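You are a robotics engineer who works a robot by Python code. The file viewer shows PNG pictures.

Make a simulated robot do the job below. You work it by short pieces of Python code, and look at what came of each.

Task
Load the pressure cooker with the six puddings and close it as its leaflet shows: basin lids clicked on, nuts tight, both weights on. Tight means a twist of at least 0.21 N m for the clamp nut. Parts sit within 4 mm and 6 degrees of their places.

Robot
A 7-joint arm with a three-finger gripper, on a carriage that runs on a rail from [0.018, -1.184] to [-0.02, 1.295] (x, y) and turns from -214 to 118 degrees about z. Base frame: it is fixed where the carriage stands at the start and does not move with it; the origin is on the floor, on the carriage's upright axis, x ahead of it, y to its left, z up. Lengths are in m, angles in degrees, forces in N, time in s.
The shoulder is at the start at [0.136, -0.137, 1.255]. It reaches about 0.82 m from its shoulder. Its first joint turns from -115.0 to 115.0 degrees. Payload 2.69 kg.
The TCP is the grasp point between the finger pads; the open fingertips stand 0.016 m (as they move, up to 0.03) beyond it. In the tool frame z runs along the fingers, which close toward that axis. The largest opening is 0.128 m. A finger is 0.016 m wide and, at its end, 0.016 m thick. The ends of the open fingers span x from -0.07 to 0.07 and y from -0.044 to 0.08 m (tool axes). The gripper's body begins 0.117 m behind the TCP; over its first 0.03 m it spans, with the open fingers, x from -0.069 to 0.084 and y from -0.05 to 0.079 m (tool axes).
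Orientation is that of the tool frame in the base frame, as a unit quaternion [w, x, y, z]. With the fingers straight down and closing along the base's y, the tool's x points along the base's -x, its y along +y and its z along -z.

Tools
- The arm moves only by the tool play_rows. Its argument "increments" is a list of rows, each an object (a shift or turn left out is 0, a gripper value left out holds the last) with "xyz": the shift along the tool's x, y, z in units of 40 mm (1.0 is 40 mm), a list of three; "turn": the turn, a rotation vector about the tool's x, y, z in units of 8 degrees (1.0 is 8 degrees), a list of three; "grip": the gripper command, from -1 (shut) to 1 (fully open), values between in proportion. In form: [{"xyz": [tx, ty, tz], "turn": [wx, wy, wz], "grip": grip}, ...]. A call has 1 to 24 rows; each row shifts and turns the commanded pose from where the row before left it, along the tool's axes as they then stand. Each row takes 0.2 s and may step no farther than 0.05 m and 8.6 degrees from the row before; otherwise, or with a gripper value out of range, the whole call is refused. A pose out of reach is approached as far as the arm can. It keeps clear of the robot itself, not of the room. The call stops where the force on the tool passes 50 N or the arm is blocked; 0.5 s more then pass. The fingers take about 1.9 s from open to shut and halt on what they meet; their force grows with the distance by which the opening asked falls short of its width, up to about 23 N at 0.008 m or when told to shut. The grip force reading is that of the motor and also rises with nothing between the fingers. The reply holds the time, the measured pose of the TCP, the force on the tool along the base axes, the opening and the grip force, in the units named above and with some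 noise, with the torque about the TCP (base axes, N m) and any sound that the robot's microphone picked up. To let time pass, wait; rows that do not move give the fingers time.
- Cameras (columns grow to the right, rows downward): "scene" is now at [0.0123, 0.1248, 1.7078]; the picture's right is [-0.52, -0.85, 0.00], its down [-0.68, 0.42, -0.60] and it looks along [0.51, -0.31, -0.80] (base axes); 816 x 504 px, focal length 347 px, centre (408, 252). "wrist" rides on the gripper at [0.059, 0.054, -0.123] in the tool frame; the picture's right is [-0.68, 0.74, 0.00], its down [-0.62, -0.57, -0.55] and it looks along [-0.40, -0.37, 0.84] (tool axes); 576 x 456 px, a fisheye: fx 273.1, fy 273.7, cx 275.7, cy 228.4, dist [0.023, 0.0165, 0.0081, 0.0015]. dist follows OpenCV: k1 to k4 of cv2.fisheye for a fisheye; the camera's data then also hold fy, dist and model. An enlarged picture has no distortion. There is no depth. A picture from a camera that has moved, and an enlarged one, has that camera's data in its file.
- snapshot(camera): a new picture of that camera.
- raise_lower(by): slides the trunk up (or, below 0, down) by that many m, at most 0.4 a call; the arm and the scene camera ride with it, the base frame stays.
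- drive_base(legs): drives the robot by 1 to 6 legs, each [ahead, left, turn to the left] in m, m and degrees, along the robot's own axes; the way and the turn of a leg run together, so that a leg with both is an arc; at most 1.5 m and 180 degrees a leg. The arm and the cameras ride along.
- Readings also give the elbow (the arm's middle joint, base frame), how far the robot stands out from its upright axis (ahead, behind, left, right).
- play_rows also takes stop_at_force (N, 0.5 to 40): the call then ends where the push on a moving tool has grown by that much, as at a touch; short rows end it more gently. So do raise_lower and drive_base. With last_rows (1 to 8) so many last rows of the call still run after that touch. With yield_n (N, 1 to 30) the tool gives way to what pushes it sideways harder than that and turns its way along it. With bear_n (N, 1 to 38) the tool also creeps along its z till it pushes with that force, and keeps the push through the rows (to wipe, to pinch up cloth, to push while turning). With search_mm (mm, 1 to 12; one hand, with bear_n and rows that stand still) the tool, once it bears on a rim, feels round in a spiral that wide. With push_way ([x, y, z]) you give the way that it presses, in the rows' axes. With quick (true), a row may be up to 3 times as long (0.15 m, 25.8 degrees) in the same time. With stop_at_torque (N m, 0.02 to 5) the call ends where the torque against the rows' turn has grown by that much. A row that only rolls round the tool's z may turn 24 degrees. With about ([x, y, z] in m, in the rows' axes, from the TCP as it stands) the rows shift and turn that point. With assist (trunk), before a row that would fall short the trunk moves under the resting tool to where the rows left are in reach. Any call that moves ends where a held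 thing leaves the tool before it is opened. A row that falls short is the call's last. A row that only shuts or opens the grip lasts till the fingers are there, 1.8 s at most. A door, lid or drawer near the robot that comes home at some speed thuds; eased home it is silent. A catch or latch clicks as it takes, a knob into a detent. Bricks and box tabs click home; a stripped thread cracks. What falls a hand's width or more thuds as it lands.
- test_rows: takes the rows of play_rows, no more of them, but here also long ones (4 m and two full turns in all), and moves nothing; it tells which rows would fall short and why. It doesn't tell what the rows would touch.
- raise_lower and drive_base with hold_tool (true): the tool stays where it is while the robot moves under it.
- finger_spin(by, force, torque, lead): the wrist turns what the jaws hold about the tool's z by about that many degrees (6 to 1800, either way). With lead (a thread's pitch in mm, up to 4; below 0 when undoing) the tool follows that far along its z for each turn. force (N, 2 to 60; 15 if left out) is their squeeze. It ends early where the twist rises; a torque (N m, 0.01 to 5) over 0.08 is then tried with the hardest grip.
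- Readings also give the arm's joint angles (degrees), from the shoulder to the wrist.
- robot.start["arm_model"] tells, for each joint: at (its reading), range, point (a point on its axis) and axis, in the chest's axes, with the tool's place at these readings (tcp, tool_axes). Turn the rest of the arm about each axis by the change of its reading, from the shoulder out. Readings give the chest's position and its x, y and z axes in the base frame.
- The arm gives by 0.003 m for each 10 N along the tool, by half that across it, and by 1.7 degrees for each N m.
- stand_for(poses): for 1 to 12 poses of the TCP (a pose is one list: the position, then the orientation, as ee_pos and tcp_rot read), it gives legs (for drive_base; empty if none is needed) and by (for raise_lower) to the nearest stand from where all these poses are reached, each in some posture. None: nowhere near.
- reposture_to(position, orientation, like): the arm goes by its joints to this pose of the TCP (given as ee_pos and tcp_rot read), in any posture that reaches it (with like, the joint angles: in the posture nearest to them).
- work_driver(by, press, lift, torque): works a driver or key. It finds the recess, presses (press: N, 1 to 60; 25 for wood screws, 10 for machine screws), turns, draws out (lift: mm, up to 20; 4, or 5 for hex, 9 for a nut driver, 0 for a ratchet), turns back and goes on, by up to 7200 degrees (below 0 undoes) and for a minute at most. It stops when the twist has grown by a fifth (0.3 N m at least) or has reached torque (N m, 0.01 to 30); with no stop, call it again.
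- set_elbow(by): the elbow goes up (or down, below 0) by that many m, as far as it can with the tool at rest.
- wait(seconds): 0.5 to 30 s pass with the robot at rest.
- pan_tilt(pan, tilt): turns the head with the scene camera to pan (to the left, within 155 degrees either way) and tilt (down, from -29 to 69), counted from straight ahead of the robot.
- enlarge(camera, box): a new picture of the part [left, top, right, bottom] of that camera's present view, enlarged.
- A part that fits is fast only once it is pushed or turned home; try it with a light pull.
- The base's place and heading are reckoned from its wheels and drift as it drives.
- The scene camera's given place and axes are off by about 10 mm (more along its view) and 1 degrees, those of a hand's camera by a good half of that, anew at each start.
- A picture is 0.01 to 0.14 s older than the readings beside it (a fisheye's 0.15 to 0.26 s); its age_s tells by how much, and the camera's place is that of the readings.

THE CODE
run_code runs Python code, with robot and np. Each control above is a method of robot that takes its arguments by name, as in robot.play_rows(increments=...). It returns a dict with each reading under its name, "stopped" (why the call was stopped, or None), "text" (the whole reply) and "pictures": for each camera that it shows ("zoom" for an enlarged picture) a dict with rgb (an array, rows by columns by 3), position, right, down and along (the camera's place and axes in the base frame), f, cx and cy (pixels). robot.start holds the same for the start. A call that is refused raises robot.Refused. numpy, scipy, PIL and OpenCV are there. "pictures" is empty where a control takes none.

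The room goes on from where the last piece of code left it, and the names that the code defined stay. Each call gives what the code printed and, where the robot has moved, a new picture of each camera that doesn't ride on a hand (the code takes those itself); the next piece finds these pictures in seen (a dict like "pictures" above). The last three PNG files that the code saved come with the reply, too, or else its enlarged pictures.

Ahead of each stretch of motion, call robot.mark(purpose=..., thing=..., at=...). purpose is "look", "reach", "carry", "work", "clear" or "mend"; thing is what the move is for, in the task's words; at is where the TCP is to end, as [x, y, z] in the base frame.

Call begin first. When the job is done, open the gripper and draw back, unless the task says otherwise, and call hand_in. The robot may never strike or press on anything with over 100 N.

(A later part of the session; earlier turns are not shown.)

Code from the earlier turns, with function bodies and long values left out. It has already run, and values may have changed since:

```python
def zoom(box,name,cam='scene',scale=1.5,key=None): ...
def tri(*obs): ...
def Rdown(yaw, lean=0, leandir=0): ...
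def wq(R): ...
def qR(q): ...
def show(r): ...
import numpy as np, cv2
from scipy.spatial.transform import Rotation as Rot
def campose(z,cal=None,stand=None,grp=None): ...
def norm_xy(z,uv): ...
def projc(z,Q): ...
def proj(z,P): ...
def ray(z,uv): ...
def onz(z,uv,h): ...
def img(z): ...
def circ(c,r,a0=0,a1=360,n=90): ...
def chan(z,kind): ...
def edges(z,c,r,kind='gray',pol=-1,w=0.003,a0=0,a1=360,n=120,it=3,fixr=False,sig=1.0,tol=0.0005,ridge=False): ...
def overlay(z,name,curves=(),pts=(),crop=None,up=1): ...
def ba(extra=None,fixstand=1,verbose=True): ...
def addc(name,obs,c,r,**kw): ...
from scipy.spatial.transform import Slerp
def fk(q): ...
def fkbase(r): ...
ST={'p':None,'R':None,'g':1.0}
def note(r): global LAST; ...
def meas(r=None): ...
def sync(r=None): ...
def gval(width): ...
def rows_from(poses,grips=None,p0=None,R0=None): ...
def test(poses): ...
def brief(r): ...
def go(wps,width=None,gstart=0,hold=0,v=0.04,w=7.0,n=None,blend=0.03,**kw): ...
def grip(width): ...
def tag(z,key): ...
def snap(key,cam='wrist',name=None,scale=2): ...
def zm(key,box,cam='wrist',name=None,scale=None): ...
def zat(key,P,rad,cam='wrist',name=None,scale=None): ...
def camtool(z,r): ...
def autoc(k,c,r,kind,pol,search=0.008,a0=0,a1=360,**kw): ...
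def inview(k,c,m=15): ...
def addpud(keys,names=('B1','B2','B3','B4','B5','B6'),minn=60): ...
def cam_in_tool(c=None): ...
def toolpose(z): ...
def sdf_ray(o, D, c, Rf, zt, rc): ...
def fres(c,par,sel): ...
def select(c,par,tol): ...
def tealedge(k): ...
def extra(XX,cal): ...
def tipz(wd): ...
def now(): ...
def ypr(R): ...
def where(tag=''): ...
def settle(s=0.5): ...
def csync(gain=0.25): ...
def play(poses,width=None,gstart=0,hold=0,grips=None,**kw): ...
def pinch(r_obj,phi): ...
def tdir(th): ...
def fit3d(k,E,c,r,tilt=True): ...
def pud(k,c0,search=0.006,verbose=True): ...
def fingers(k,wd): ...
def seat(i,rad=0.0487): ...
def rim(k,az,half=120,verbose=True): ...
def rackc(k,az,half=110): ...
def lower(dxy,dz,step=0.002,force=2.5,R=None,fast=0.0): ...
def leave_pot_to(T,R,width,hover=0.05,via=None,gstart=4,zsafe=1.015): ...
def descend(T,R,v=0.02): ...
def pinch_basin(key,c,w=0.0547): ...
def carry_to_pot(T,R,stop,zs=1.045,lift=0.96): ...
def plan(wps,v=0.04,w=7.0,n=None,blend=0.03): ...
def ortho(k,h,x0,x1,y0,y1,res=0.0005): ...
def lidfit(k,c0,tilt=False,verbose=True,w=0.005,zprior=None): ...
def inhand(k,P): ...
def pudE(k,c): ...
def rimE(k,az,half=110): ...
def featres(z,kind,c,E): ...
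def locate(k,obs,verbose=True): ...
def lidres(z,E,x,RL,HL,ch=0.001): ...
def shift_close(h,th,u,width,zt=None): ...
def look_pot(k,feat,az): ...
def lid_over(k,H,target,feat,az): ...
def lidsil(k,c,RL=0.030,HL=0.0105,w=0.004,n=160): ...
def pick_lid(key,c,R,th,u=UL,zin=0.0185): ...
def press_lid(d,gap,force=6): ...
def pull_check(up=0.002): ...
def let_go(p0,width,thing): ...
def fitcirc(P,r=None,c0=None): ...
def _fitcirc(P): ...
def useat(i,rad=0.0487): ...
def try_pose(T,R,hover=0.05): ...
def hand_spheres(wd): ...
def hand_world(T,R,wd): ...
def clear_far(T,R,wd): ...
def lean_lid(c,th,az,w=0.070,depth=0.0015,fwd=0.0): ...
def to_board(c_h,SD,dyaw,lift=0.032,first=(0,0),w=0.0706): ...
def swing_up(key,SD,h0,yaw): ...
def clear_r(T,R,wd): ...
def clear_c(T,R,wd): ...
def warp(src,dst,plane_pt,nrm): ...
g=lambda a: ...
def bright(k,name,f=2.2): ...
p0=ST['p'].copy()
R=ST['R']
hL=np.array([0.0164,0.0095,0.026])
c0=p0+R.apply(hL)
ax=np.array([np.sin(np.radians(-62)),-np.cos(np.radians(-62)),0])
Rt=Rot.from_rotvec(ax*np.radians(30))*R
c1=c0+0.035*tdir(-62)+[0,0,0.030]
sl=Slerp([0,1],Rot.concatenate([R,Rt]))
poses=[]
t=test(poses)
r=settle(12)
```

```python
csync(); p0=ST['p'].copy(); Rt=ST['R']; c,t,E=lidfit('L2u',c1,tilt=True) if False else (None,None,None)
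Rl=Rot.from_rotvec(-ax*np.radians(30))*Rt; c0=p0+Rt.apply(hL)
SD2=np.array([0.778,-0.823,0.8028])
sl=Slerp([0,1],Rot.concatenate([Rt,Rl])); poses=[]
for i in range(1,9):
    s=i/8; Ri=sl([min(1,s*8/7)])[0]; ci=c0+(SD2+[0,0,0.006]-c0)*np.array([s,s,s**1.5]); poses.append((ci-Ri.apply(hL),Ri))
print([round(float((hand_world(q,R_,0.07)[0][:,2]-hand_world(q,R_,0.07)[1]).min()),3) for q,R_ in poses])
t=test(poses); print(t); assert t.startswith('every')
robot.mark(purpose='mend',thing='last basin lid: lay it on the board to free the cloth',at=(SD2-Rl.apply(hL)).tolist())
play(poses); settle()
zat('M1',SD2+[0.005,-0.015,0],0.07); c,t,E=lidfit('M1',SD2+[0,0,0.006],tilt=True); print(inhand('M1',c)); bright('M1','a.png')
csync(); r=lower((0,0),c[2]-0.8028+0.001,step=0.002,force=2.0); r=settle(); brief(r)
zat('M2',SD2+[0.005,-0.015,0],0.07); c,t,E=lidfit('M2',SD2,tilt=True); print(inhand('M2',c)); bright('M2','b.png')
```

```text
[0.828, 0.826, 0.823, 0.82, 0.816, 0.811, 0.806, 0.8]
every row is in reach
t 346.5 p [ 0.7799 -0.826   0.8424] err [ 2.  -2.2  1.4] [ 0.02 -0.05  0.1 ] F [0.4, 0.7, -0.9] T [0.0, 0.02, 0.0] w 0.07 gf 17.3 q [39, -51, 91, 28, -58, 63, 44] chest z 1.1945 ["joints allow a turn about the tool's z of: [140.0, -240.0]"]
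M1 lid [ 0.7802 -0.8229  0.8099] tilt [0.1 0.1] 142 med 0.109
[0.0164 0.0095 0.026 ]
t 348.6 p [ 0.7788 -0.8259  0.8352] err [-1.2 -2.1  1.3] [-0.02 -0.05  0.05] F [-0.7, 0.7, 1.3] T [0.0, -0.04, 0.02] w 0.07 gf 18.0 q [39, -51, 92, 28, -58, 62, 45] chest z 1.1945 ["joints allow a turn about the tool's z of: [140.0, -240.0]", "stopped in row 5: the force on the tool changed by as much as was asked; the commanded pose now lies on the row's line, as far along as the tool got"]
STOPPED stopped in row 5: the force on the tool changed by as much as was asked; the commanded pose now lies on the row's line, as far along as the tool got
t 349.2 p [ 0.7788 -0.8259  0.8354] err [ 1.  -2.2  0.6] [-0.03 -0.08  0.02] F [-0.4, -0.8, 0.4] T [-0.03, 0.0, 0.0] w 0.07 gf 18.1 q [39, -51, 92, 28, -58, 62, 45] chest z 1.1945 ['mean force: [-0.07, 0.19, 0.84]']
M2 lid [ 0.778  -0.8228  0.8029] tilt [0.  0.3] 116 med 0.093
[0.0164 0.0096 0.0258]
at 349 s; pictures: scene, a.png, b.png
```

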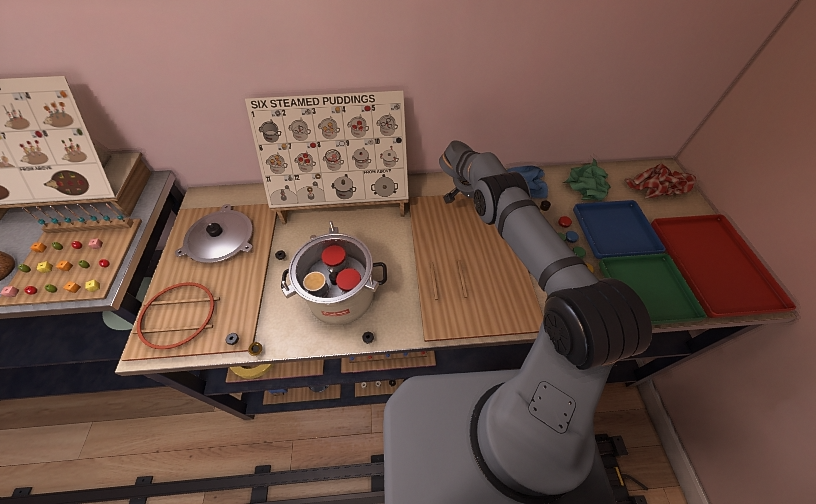

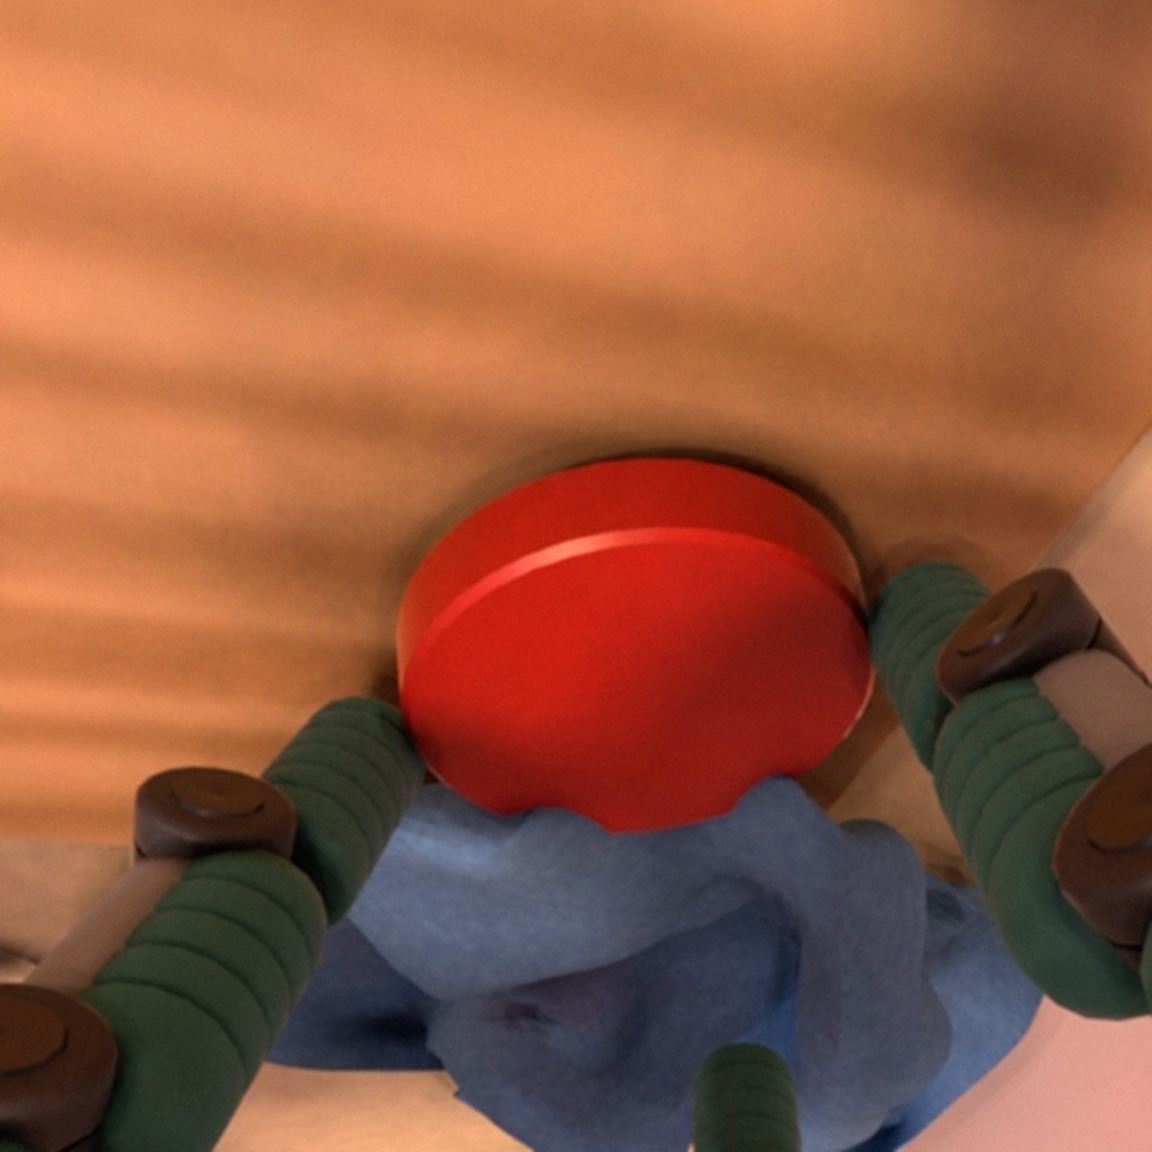

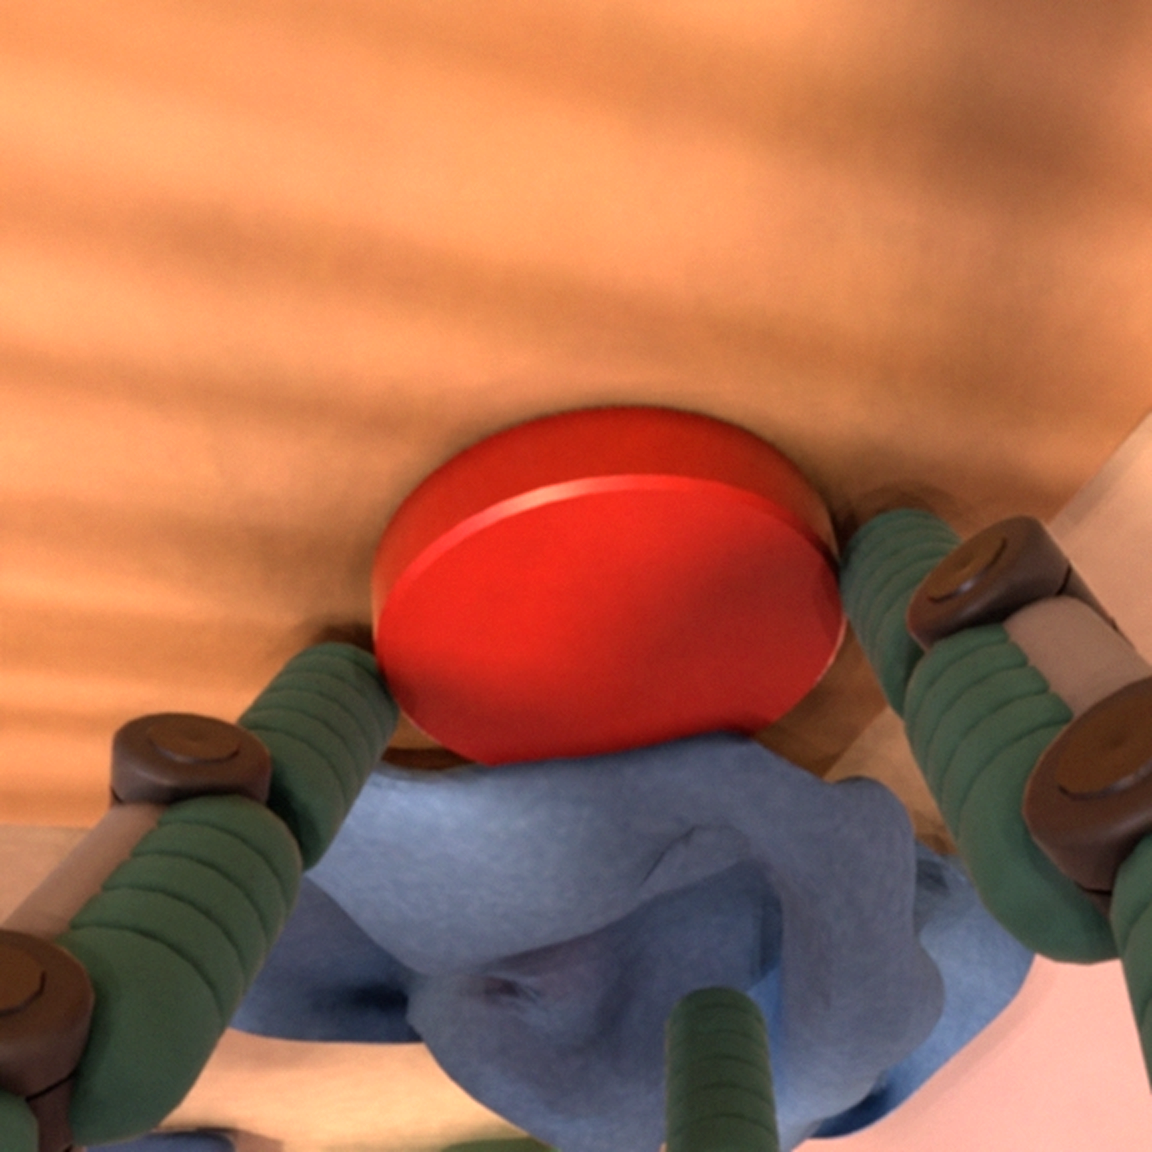

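```python
csync(); p0=ST['p'].copy(); R=ST['R']; u=tdir(125)
robot.mark(purpose='mend',thing='last basin lid: slide it out from under the hem',at=(p0+0.016*u).tolist())
play([(p0+u*s,R) for s in (0.004,0.008,0.012,0.016)],stop_at_force=10); r=settle(1.0); print(r['mean force'])
zat('M3',SD2+[0.005,-0.015,0],0.07); c,t,E=lidfit('M3',SD2+0.016*u,tilt=True); print(inhand('M3',c)); bright('M3','b.png')
```

```text
t 352.0 p [ 0.7696 -0.8106  0.8332] err [ 1.  -0.  -1.6] [-0.03 -0.09  0.02] F [0.3, -0.4, 0.7] T [0.05, 0.01, 0.04] w 0.07 gf 17.7 q [41, -55, 91, 29, -59, 63, 47] chest z 1.1945 ["joints allow a turn about the tool's z of: [140.0, -240.0]"]
[0.26, -0.02, 0.49]
M3 lid [ 0.7701 -0.8095  0.8024] tilt [-0.1  0.7] 124 med 0.116
[0.0163 0.0094 0.0265]
at 353 s; pictures: scene, b.png
```

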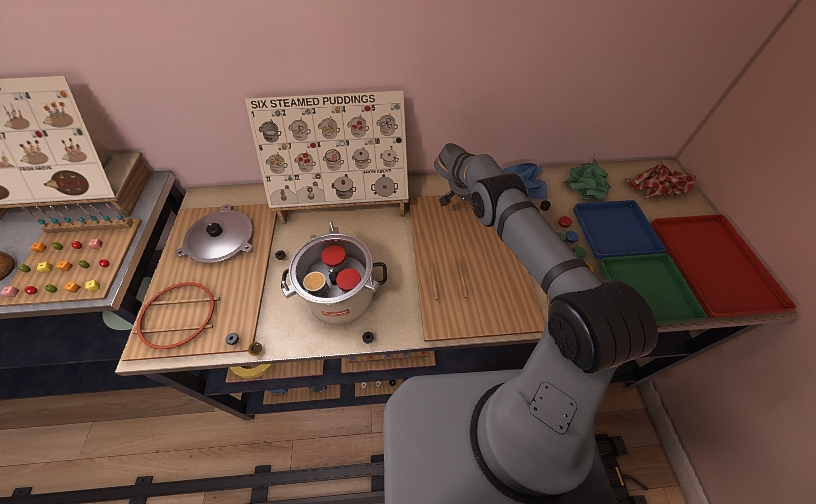

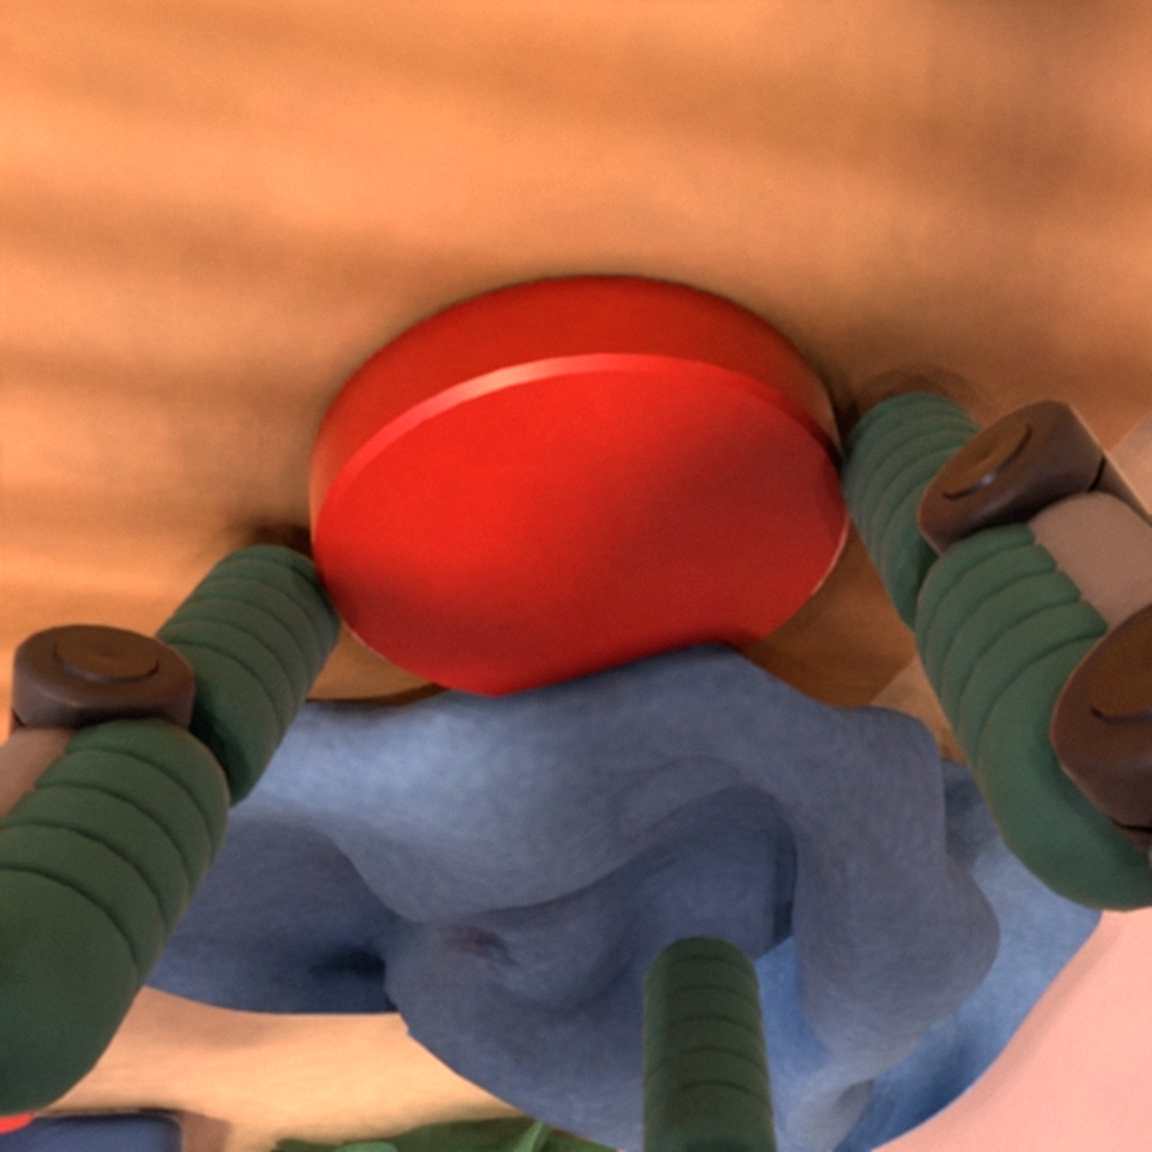

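```python
cL=c.copy()
def tips(R,w):
    rho=w/2+0.008; out=[]; dn=R.inv().apply([0,0,-1.]); e=np.r_[dn[:2],0]; e/=max(np.linalg.norm(e),1e-9)
    for a in (90,-30,-150):
        out.append(R.apply(tdir(a)*rho+[0,0,tipz(w)-0.002]+e*0.006)+[0,0,-0.002])
    return np.array(out)
def sep_pose(B,az,th,w,dz):
    """tip B at B, tip A higher by dz, the A-B line across the lean"""
    R0=Rdown(az+30,th,az)
    ro=np.arcsin(dz/(1.732*(w/2+0.008))); R=Rot.from_rotvec(tdir(az)*ro)*R0
    t=tips(R,w); T=B-t[1]; return T,R,t+T
AZ=30; anchor=np.r_[cL[:2]+0.060*tdir(AZ-90)[:2],0.797]
Ts,Rs,tp=sep_pose(anchor,AZ,24,0.052,0.006); print(Ts,tp,np.linalg.norm(Ts-0.28*Rs.apply([0,0,1.])-[0.0705,-0.694,1.195]))
csync(); p0=ST['p'].copy(); R0=ST['R']; a0=R0.apply([0,0,1.])
Rm=Slerp([0,1],Rot.concatenate([R0,Rs]))([0.1])[0]
ST0=dict(ST)
p=[(p0+[0,0,0.0005],R0),(p0+[0,0,0.0015],R0)]; ST['p']=p[-1][0]
p+=plan([(p0-0.03*a0+[0,0,0.02],Rm),(Ts+[0,0,0.04],Rs)],v=0.025,blend=0.01); ST.update(ST0)
t=test(p); print(len(p),t,np.array([clear_r(q,R_,0.086) for q,R_ in p[3:]]).min(0)); assert t.startswith('every')
g_=[None]*len(p); g_[0]=gval(0.084); g_[7]=gval(0.052); ST['g']=gval(0.052)
robot.mark(purpose='mend',thing='blue cloth: pin it beside the basin lid',at=Ts.tolist())
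play(p,grips=g_); settle(); where()
zat('M4',cL+0.03*tdir(AZ-90),0.085); bright('M4','b.png',1.8); c,t,E=lidfit('M4',cL,tilt=True); snap('M5','wrist','a.png')
```

```text
[ 0.7948 -0.8331  0.8366] [[ 0.7708 -0.8107  0.803 ]
 [ 0.8001 -0.8614  0.797 ]
 [ 0.8269 -0.8146  0.8206]] 0.6830304144157704
17 every row is in reach [113.6  37.7  51.9]
t 357.1 p [ 0.7945 -0.8346  0.877 ] err [-0.3 -1.5  0.4] [-0.1   0.15  0.1 ] F [-0.1, -0.4, 0.4] T [0.03, 0.0, -0.03] w 0.0518 gf 0.1 q [27, -11, 87, 21, 4, 72, -105] chest z 1.1882 ["joints allow a turn about the tool's z of: [280.0, -60.0]"]
 cam pose [ 0.7932 -0.8333  0.877 ] yaw,lean x,y [57.28 17.27 16.12] err mm [-1.6 -0.2  0.4] [-0.12  0.3  -0.12]
M4 lid [ 0.769  -0.8099  0.8038] tilt [-0.7  1.2] 117 med 0.077
at 358 s; pictures: scene, b.png, a.png
```

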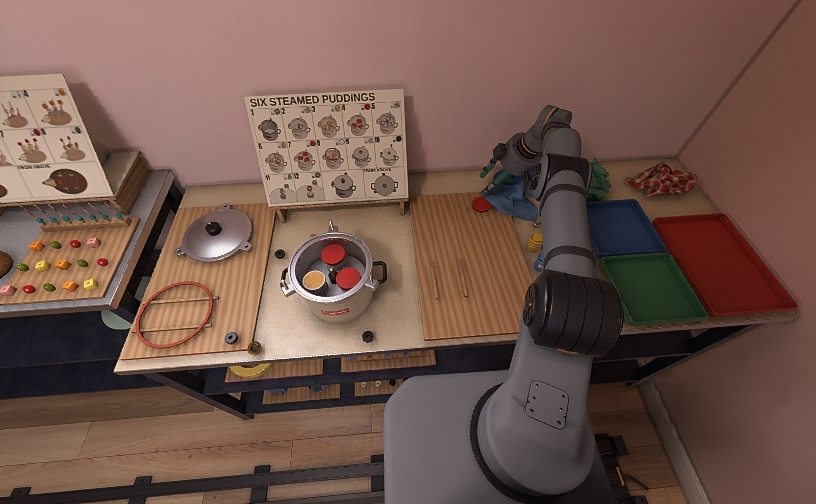

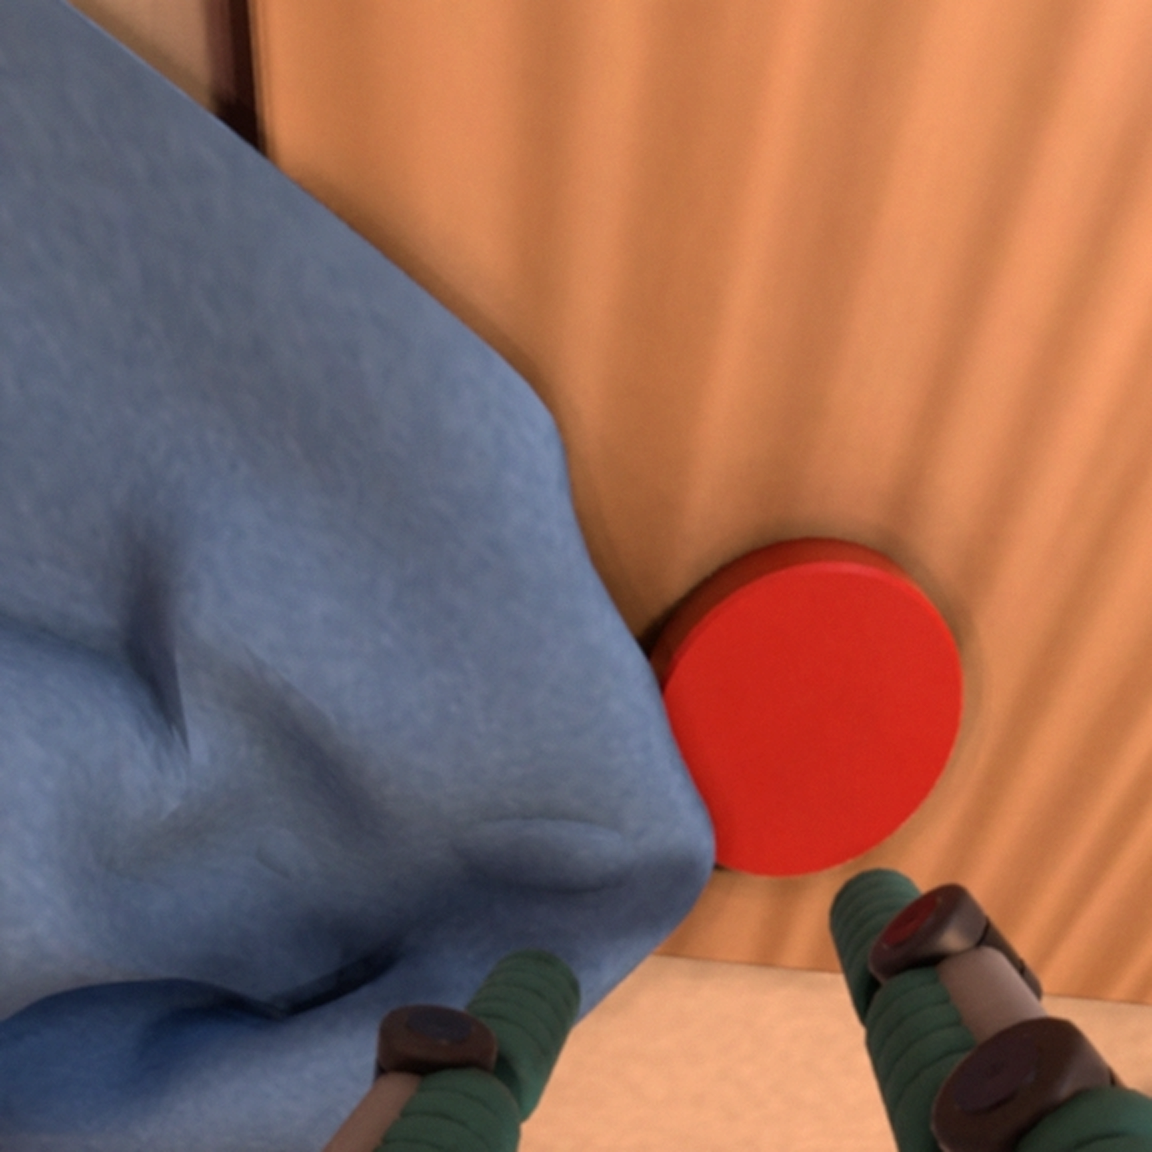

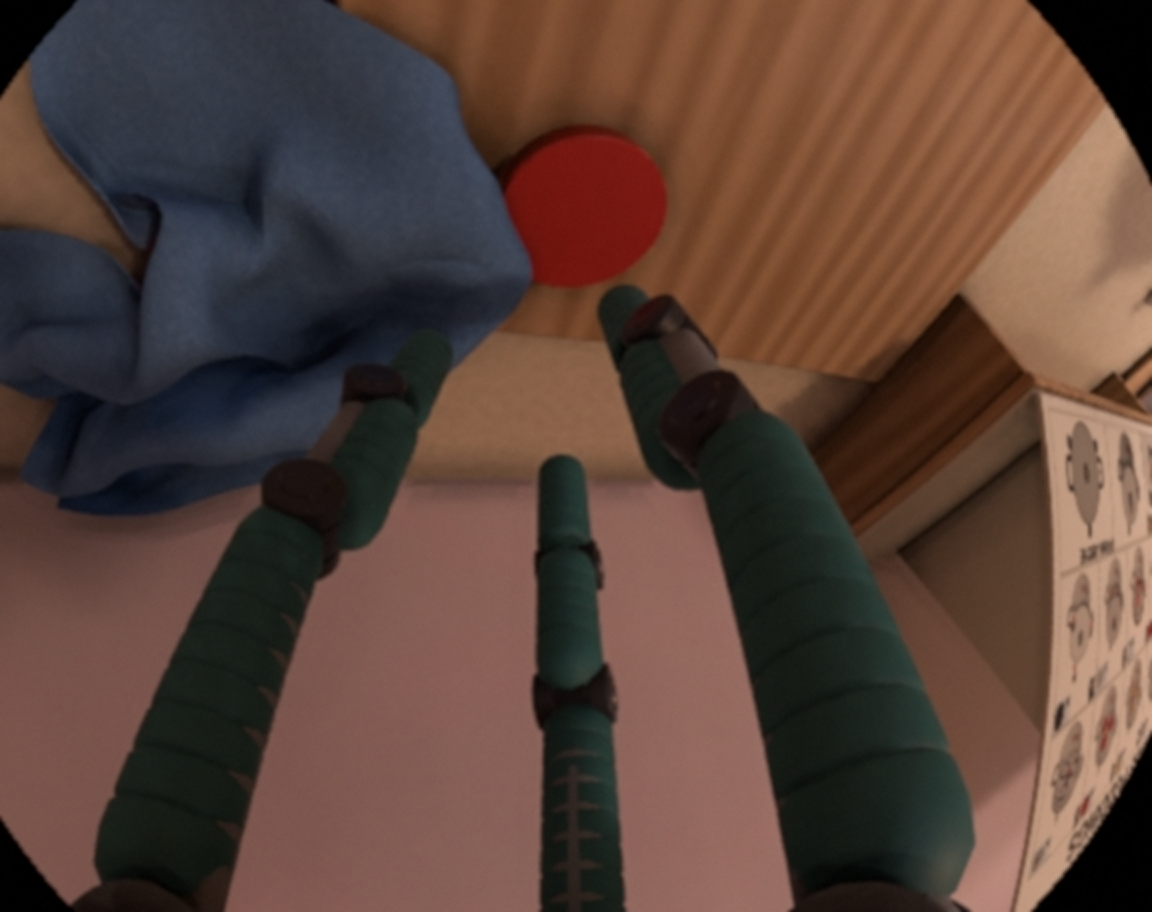

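```python
cL=c.copy(); AZ=26; TH=31; W0=0.052
anchor=np.r_[cL[:2]+0.060*tdir(AZ-90)[:2],0.7985]
Ts,Rs,tp=sep_pose(anchor,AZ,TH,W0,0.0045); print(Ts,tp,np.linalg.norm(Ts-0.28*Rs.apply([0,0,1.])-[0.0705,-0.694,1.19]))
def share(w,n=4):
    F=[];Tq=[]
    for i in range(n):
        r=settle(0.5); F.append(r['mean force']); Tq.append(r['ft_torque'])
    F=np.mean(F,0); Tq=np.mean(Tq,0); t=tips(ST['R'],w); d=tdir(AZ)
    lat=np.r_[F[:2],0]; tq=(Tq-np.cross((t[0]+t[1])/2,lat))@d
    a_,b_=[np.cross(t[i],[0,0,1.])@d for i in (0,1)]
    NA=(tq-b_*F[2])/(a_-b_); print('F',F.round(1),'on lid %.1f on cloth %.1f'%(NA,F[2]-NA)); return NA,F[2]-NA
csync(); p=plan([(Ts+[0,0,0.012],Rs)],v=0.012); t=test(p+[(Ts-[0,0,0.004],Rs)]); print(t); assert t.startswith('every')
play(p); csync(); r=lower((0,0),0.018,step=0.002,force=8); share(W0)
zat('M6',cL+0.03*tdir(AZ-90),0.07); bright('M6','b.png',1.8); where()
```

```text
[ 0.7881 -0.8367  0.8383] [[ 0.7696 -0.811   0.803 ]
 [ 0.7953 -0.8638  0.7985]
 [ 0.8226 -0.8201  0.8269]] 0.646012851100499
every row is in reach
t 358.7 p [ 0.7899 -0.836   0.8506] err [1.8 0.7 0.3] [0.14 0.09 0.04] F [0.2, 0.5, 0.4] T [0.0, -0.02, -0.04] w 0.0518 gf 0.1 q [52, -40, 87, 31, 19, 50, -100] chest z 1.1882 ["joints allow a turn about the tool's z of: [290.0, -70.0]"]
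t 361.2 p [ 0.7904 -0.8377  0.8378] err [2.7 0.2 6. ] [0.37 0.24 0.23] F [-0.8, -0.3, 2.3] T [0.06, 0.1, -0.01] w 0.0518 gf 0.0 q [50, -38, 89, 30, 20, 50, -101] chest z 1.1881 ["joints allow a turn about the tool's z of: [290.0, -70.0]", "stopped in row 9: the force on the tool changed by as much as was asked; the commanded pose now lies on the row's line, as far along as the tool got"]
STOPPED stopped in row 9: the force on the tool changed by as much as was asked; the commanded pose now lies on the row's line, as far along as the tool got
F [-0.1 -0.2  3.1] on lid 3.0 on cloth 0.1
 cam pose [ 0.7905 -0.8369  0.8378] yaw,lean x,y [51.84 24.74 16.55] err mm [ 0. -0.  0.] [ 0.13  0.08 -0.01]
at 364 s; pictures: scene, b.png
```

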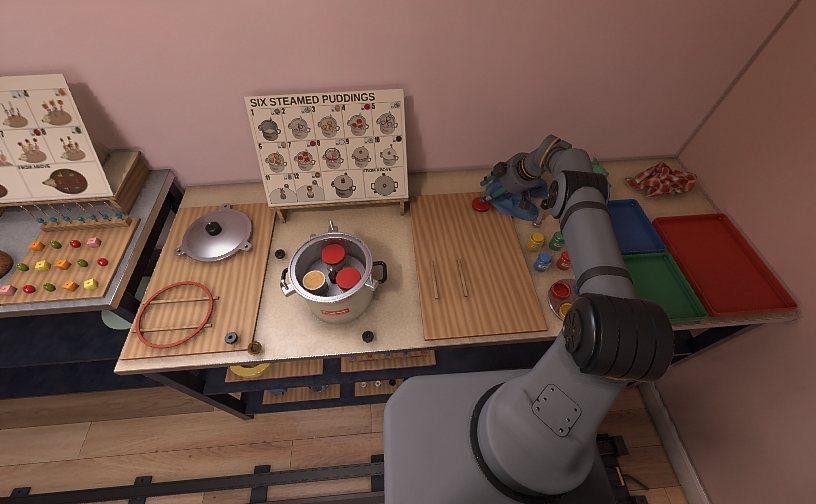

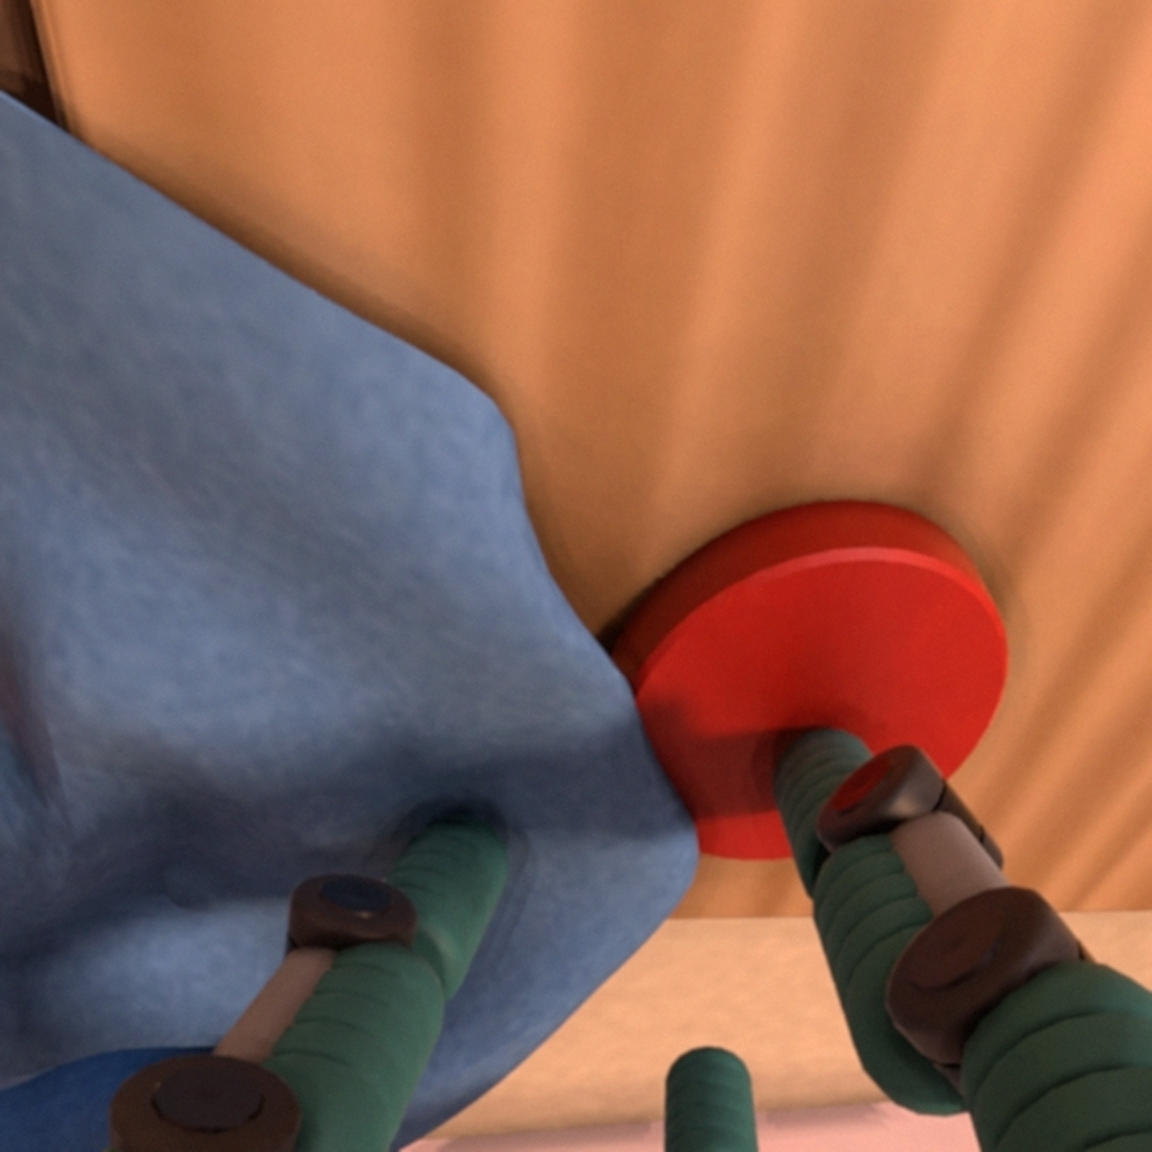

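```python
def roll_about_A(dzB,dzA,w):
    p0=ST['p'].copy(); R=ST['R']; t=tips(R,w); A_=p0+t[0]
    Rn=Rot.from_rotvec(tdir(AZ)*dzB/(1.732*(w/2+0.008)))*R; pn=A_-tips(Rn,w)[0]-[0,0,dzA]
    return play([(pn,Rn)],hold=1)
DZ=0.0045
for i in range(4):
    roll_about_A(0.0018,0.0003,W0); DZ+=0.0018; NA,NB=share(W0,2)
    if NB>2.5: break
print(DZ)
zat('M7',cL+0.03*tdir(AZ-90),0.07); bright('M7','b.png',1.8)
```

```text
t 364.5 p [ 0.7905 -0.8386  0.8376] err [-0.2 -1.1  1. ] [ 0.28 -0.19 -0.02] F [0.0, -0.2, 2.2] T [0.04, 0.05, 0.02] w 0.0518 gf 0.1 q [48, -35, 90, 28, 20, 53, -103] chest z 1.1882 ["joints allow a turn about the tool's z of: [290.0, -70.0]"]
F [-0.1 -0.3  2.6] on lid 2.2 on cloth 0.4
t 366.2 p [ 0.7903 -0.8397  0.837 ] err [-0.6 -1.6  1.7] [ 0.06 -0.26  0.03] F [-0.1, -0.4, 3.4] T [0.08, 0.05, -0.03] w 0.0518 gf 0.0 q [45, -30, 91, 27, 20, 56, -104] chest z 1.1882 ["joints allow a turn about the tool's z of: [290.0, -70.0]"]
F [-0.1 -0.   3. ] on lid 2.5 on cloth 0.5
t 368.0 p [ 0.7905 -0.8413  0.8363] err [-0.6 -2.6  2.3] [ 0.09 -0.5   0.05] F [0.5, 0.3, 4.2] T [0.04, 0.03, -0.03] w 0.0518 gf 0.0 q [41, -25, 92, 25, 20, 59, -106] chest z 1.1883 ["joints allow a turn about the tool's z of: [290.0, -70.0]"]
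F [ 0.8 -0.2  5.5] on lid 3.4 on cloth 2.1
t 369.8 p [ 0.7909 -0.8416  0.8338] err [-0.4 -2.4  1.1] [ 0.16 -0.32  0.1 ] F [0.2, -1.3, 5.9] T [0.0, 0.08, 0.04] w 0.0524 gf 0.0 q [36, -18, 93, 22, 20, 63, -108] chest z 1.1883 ["joints allow a turn about the tool's z of: [290.0, -60.0]"]
F [-0.2 -0.8  6.2] on lid 3.7 on cloth 2.5
0.011699999999999999
at 371 s; pictures: scene, b.png
```

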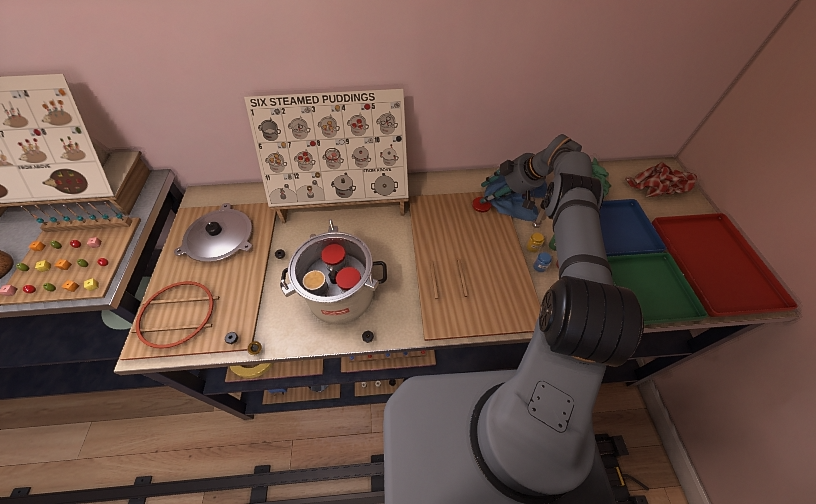

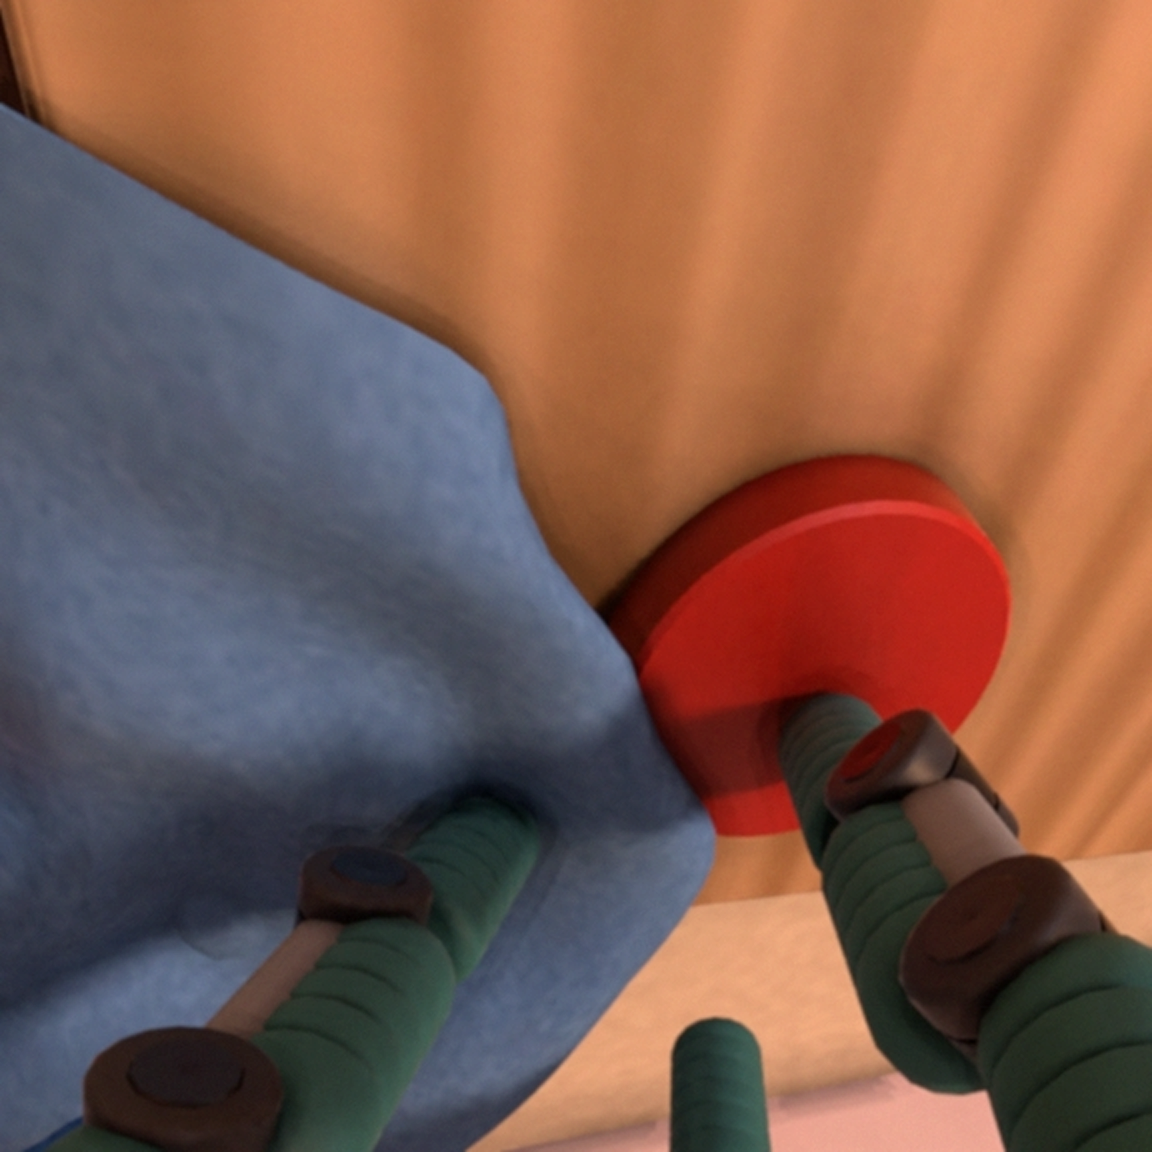

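```python
def spread(ws,w0,extra):
    p0=ST['p'].copy(); R0=ST['R']; t=tips(R0,w0); B_=p0+t[1]; dz=t[0,2]-t[1,2]; poses=[]; gs=[]
    poses.append((p0-[0,0,extra],R0)); gs.append(None)
    for w in ws:
        f=lambda ro: (lambda tt: tt[0,2]-tt[1,2]-dz)(tips(Rot.from_rotvec(tdir(AZ)*ro)*R0,w))
        from scipy.optimize import brentq
        Rn=Rot.from_rotvec(tdir(AZ)*brentq(f,-0.3,0.3))*R0
        poses+= [(B_-tips(Rn,w)[1]-[0,0,extra],Rn)]*2; gs+=[None,gval(w)]
    ST['g']=gs[-1]
    t=test(poses); print(t)
    return play(poses+[poses[-1]],grips=gs+[None])
robot.mark(purpose='mend',thing='last basin lid: slide it off the pinned cloth',at=ST['p'].tolist())
spread([0.057,0.062,0.067,0.072,0.077],W0,0.0015); share(0.077,2)
zat('M8',cL+0.02*tdir(AZ-90),0.08); bright('M8','b.png',1.8)
```

```text
every row is in reach
t 374.0 p [ 0.7915 -0.8279  0.8339] err [-0.2 -2.3  0.7] [ 0.04 -0.13 -0.11] F [0.3, -0.9, 3.6] T [-0.07, 0.05, 0.04] w 0.0789 gf 0.1 q [45, -32, 91, 28, 21, 55, -103] chest z 1.1882 ['mean force: [0.32, -0.36, 3.66]', "joints allow a turn about the tool's z of: [290.0, -70.0]"]
F [ 0.4 -0.6  3.7] on lid 2.0 on cloth 1.7
at 375 s; pictures: scene, b.png
```

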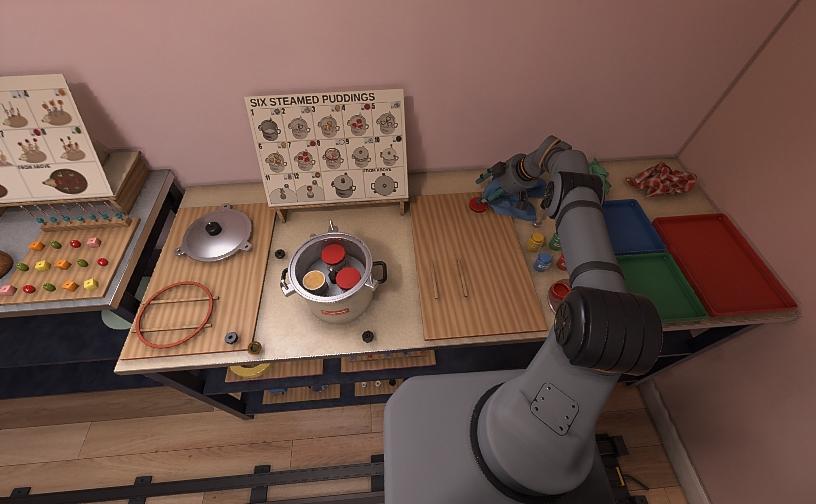

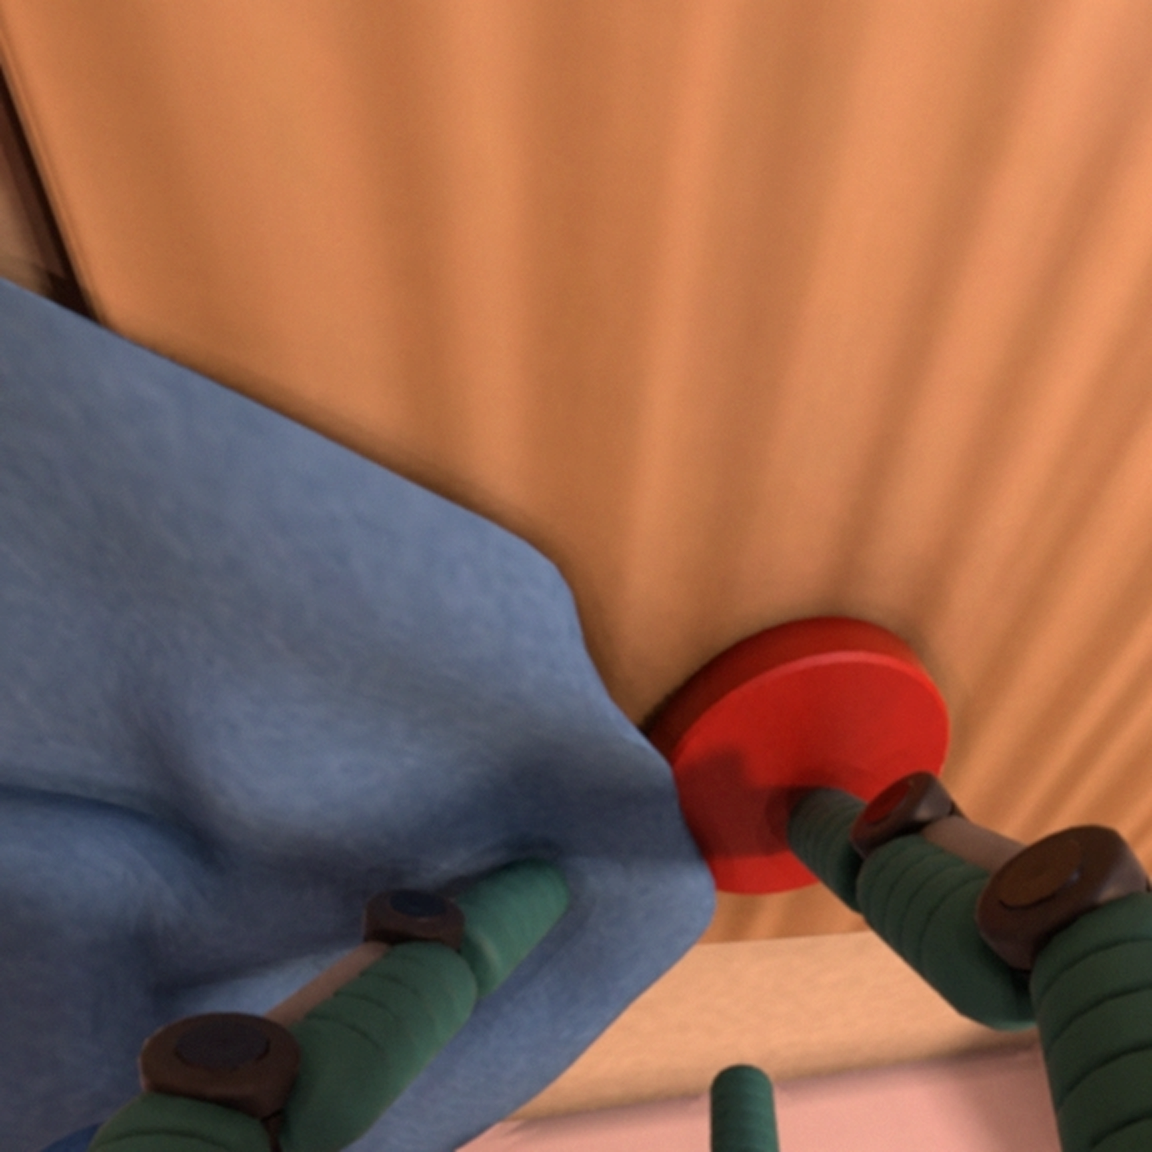

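```python
c,t,E=lidfit('M8',cL+0.012*tdir(116),tilt=False); cL=c.copy(); cL[2]=0.803
csync(); p0=ST['p'].copy(); R0=ST['R']
AZ=32; TH=17; W1=0.060
Bp=np.r_[cL[:2]+0.024*tdir(AZ-90)[:2],0.8045]
Ts,Rs,tp=sep_pose(Bp,AZ,TH,W1,-0.009); print(Ts,tp,np.linalg.norm(tp[0,:2]-cL[:2]),np.linalg.norm(Ts-0.28*Rs.apply([0,0,1.])-[0.0705,-0.694,1.19]))
p=[(p0+[0,0,0.003],R0),(p0+[0,0,0.007],R0)]; ST0=dict(ST); ST['p']=p[-1][0]
p+=plan([(p0+[0,0,0.03],R0),(Ts+[0,0,0.026],Rs)],v=0.02,blend=0.008); ST.update(ST0)
t=test(p); print(len(p),t); assert t.startswith('every')
robot.mark(purpose='mend',thing='blue cloth: peel its hem off the basin lid',at=Ts.tolist())
play(p,width=W1,gstart=1); settle(); where()
zat('M9',cL+0.02*tdir(-55),0.055); bright('M9','b.png',2.0); c,t,E=lidfit('M9',cL,tilt=True)
zat('M10',cL+0.02*tdir(-55),0.05,cam='scene'); bright('M10','a.png',1.8)
```

```text
M8 lid [ 0.7701 -0.7944  0.7998] tilt [-0. -0.] 58 med 0.938
[ 0.7775 -0.7773  0.8355] [[ 0.7483 -0.7595  0.7955]
 [ 0.7829 -0.8148  0.8045]
 [ 0.8106 -0.7563  0.8165]] 0.04119965680677465 0.6318563341960589
8 every row is in reach
t 380.4 p [ 0.7777 -0.7779  0.8613] err [ 0.2 -0.6 -0.2] [ 0.09 -0.13  0.06] F [0.3, 0.4, 0.2] T [0.02, -0.02, -0.03] w 0.0595 gf 0.0 q [44, -45, 77, 44, -9, 47, -76] chest z 1.1869 ["joints allow a turn about the tool's z of: [250.0, -90.0]"]
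 cam pose [ 0.7777 -0.7755  0.8602] yaw,lean x,y [61.79 18.04  2.66] err mm [ 0.2  1.8 -1.3] [0.11 0.14 0.09]
M9 lid [ 0.7693 -0.8002  0.7993] tilt [-9.1 -5.9] 89 med 0.131
at 381 s; pictures: scene, b.png, a.png
```

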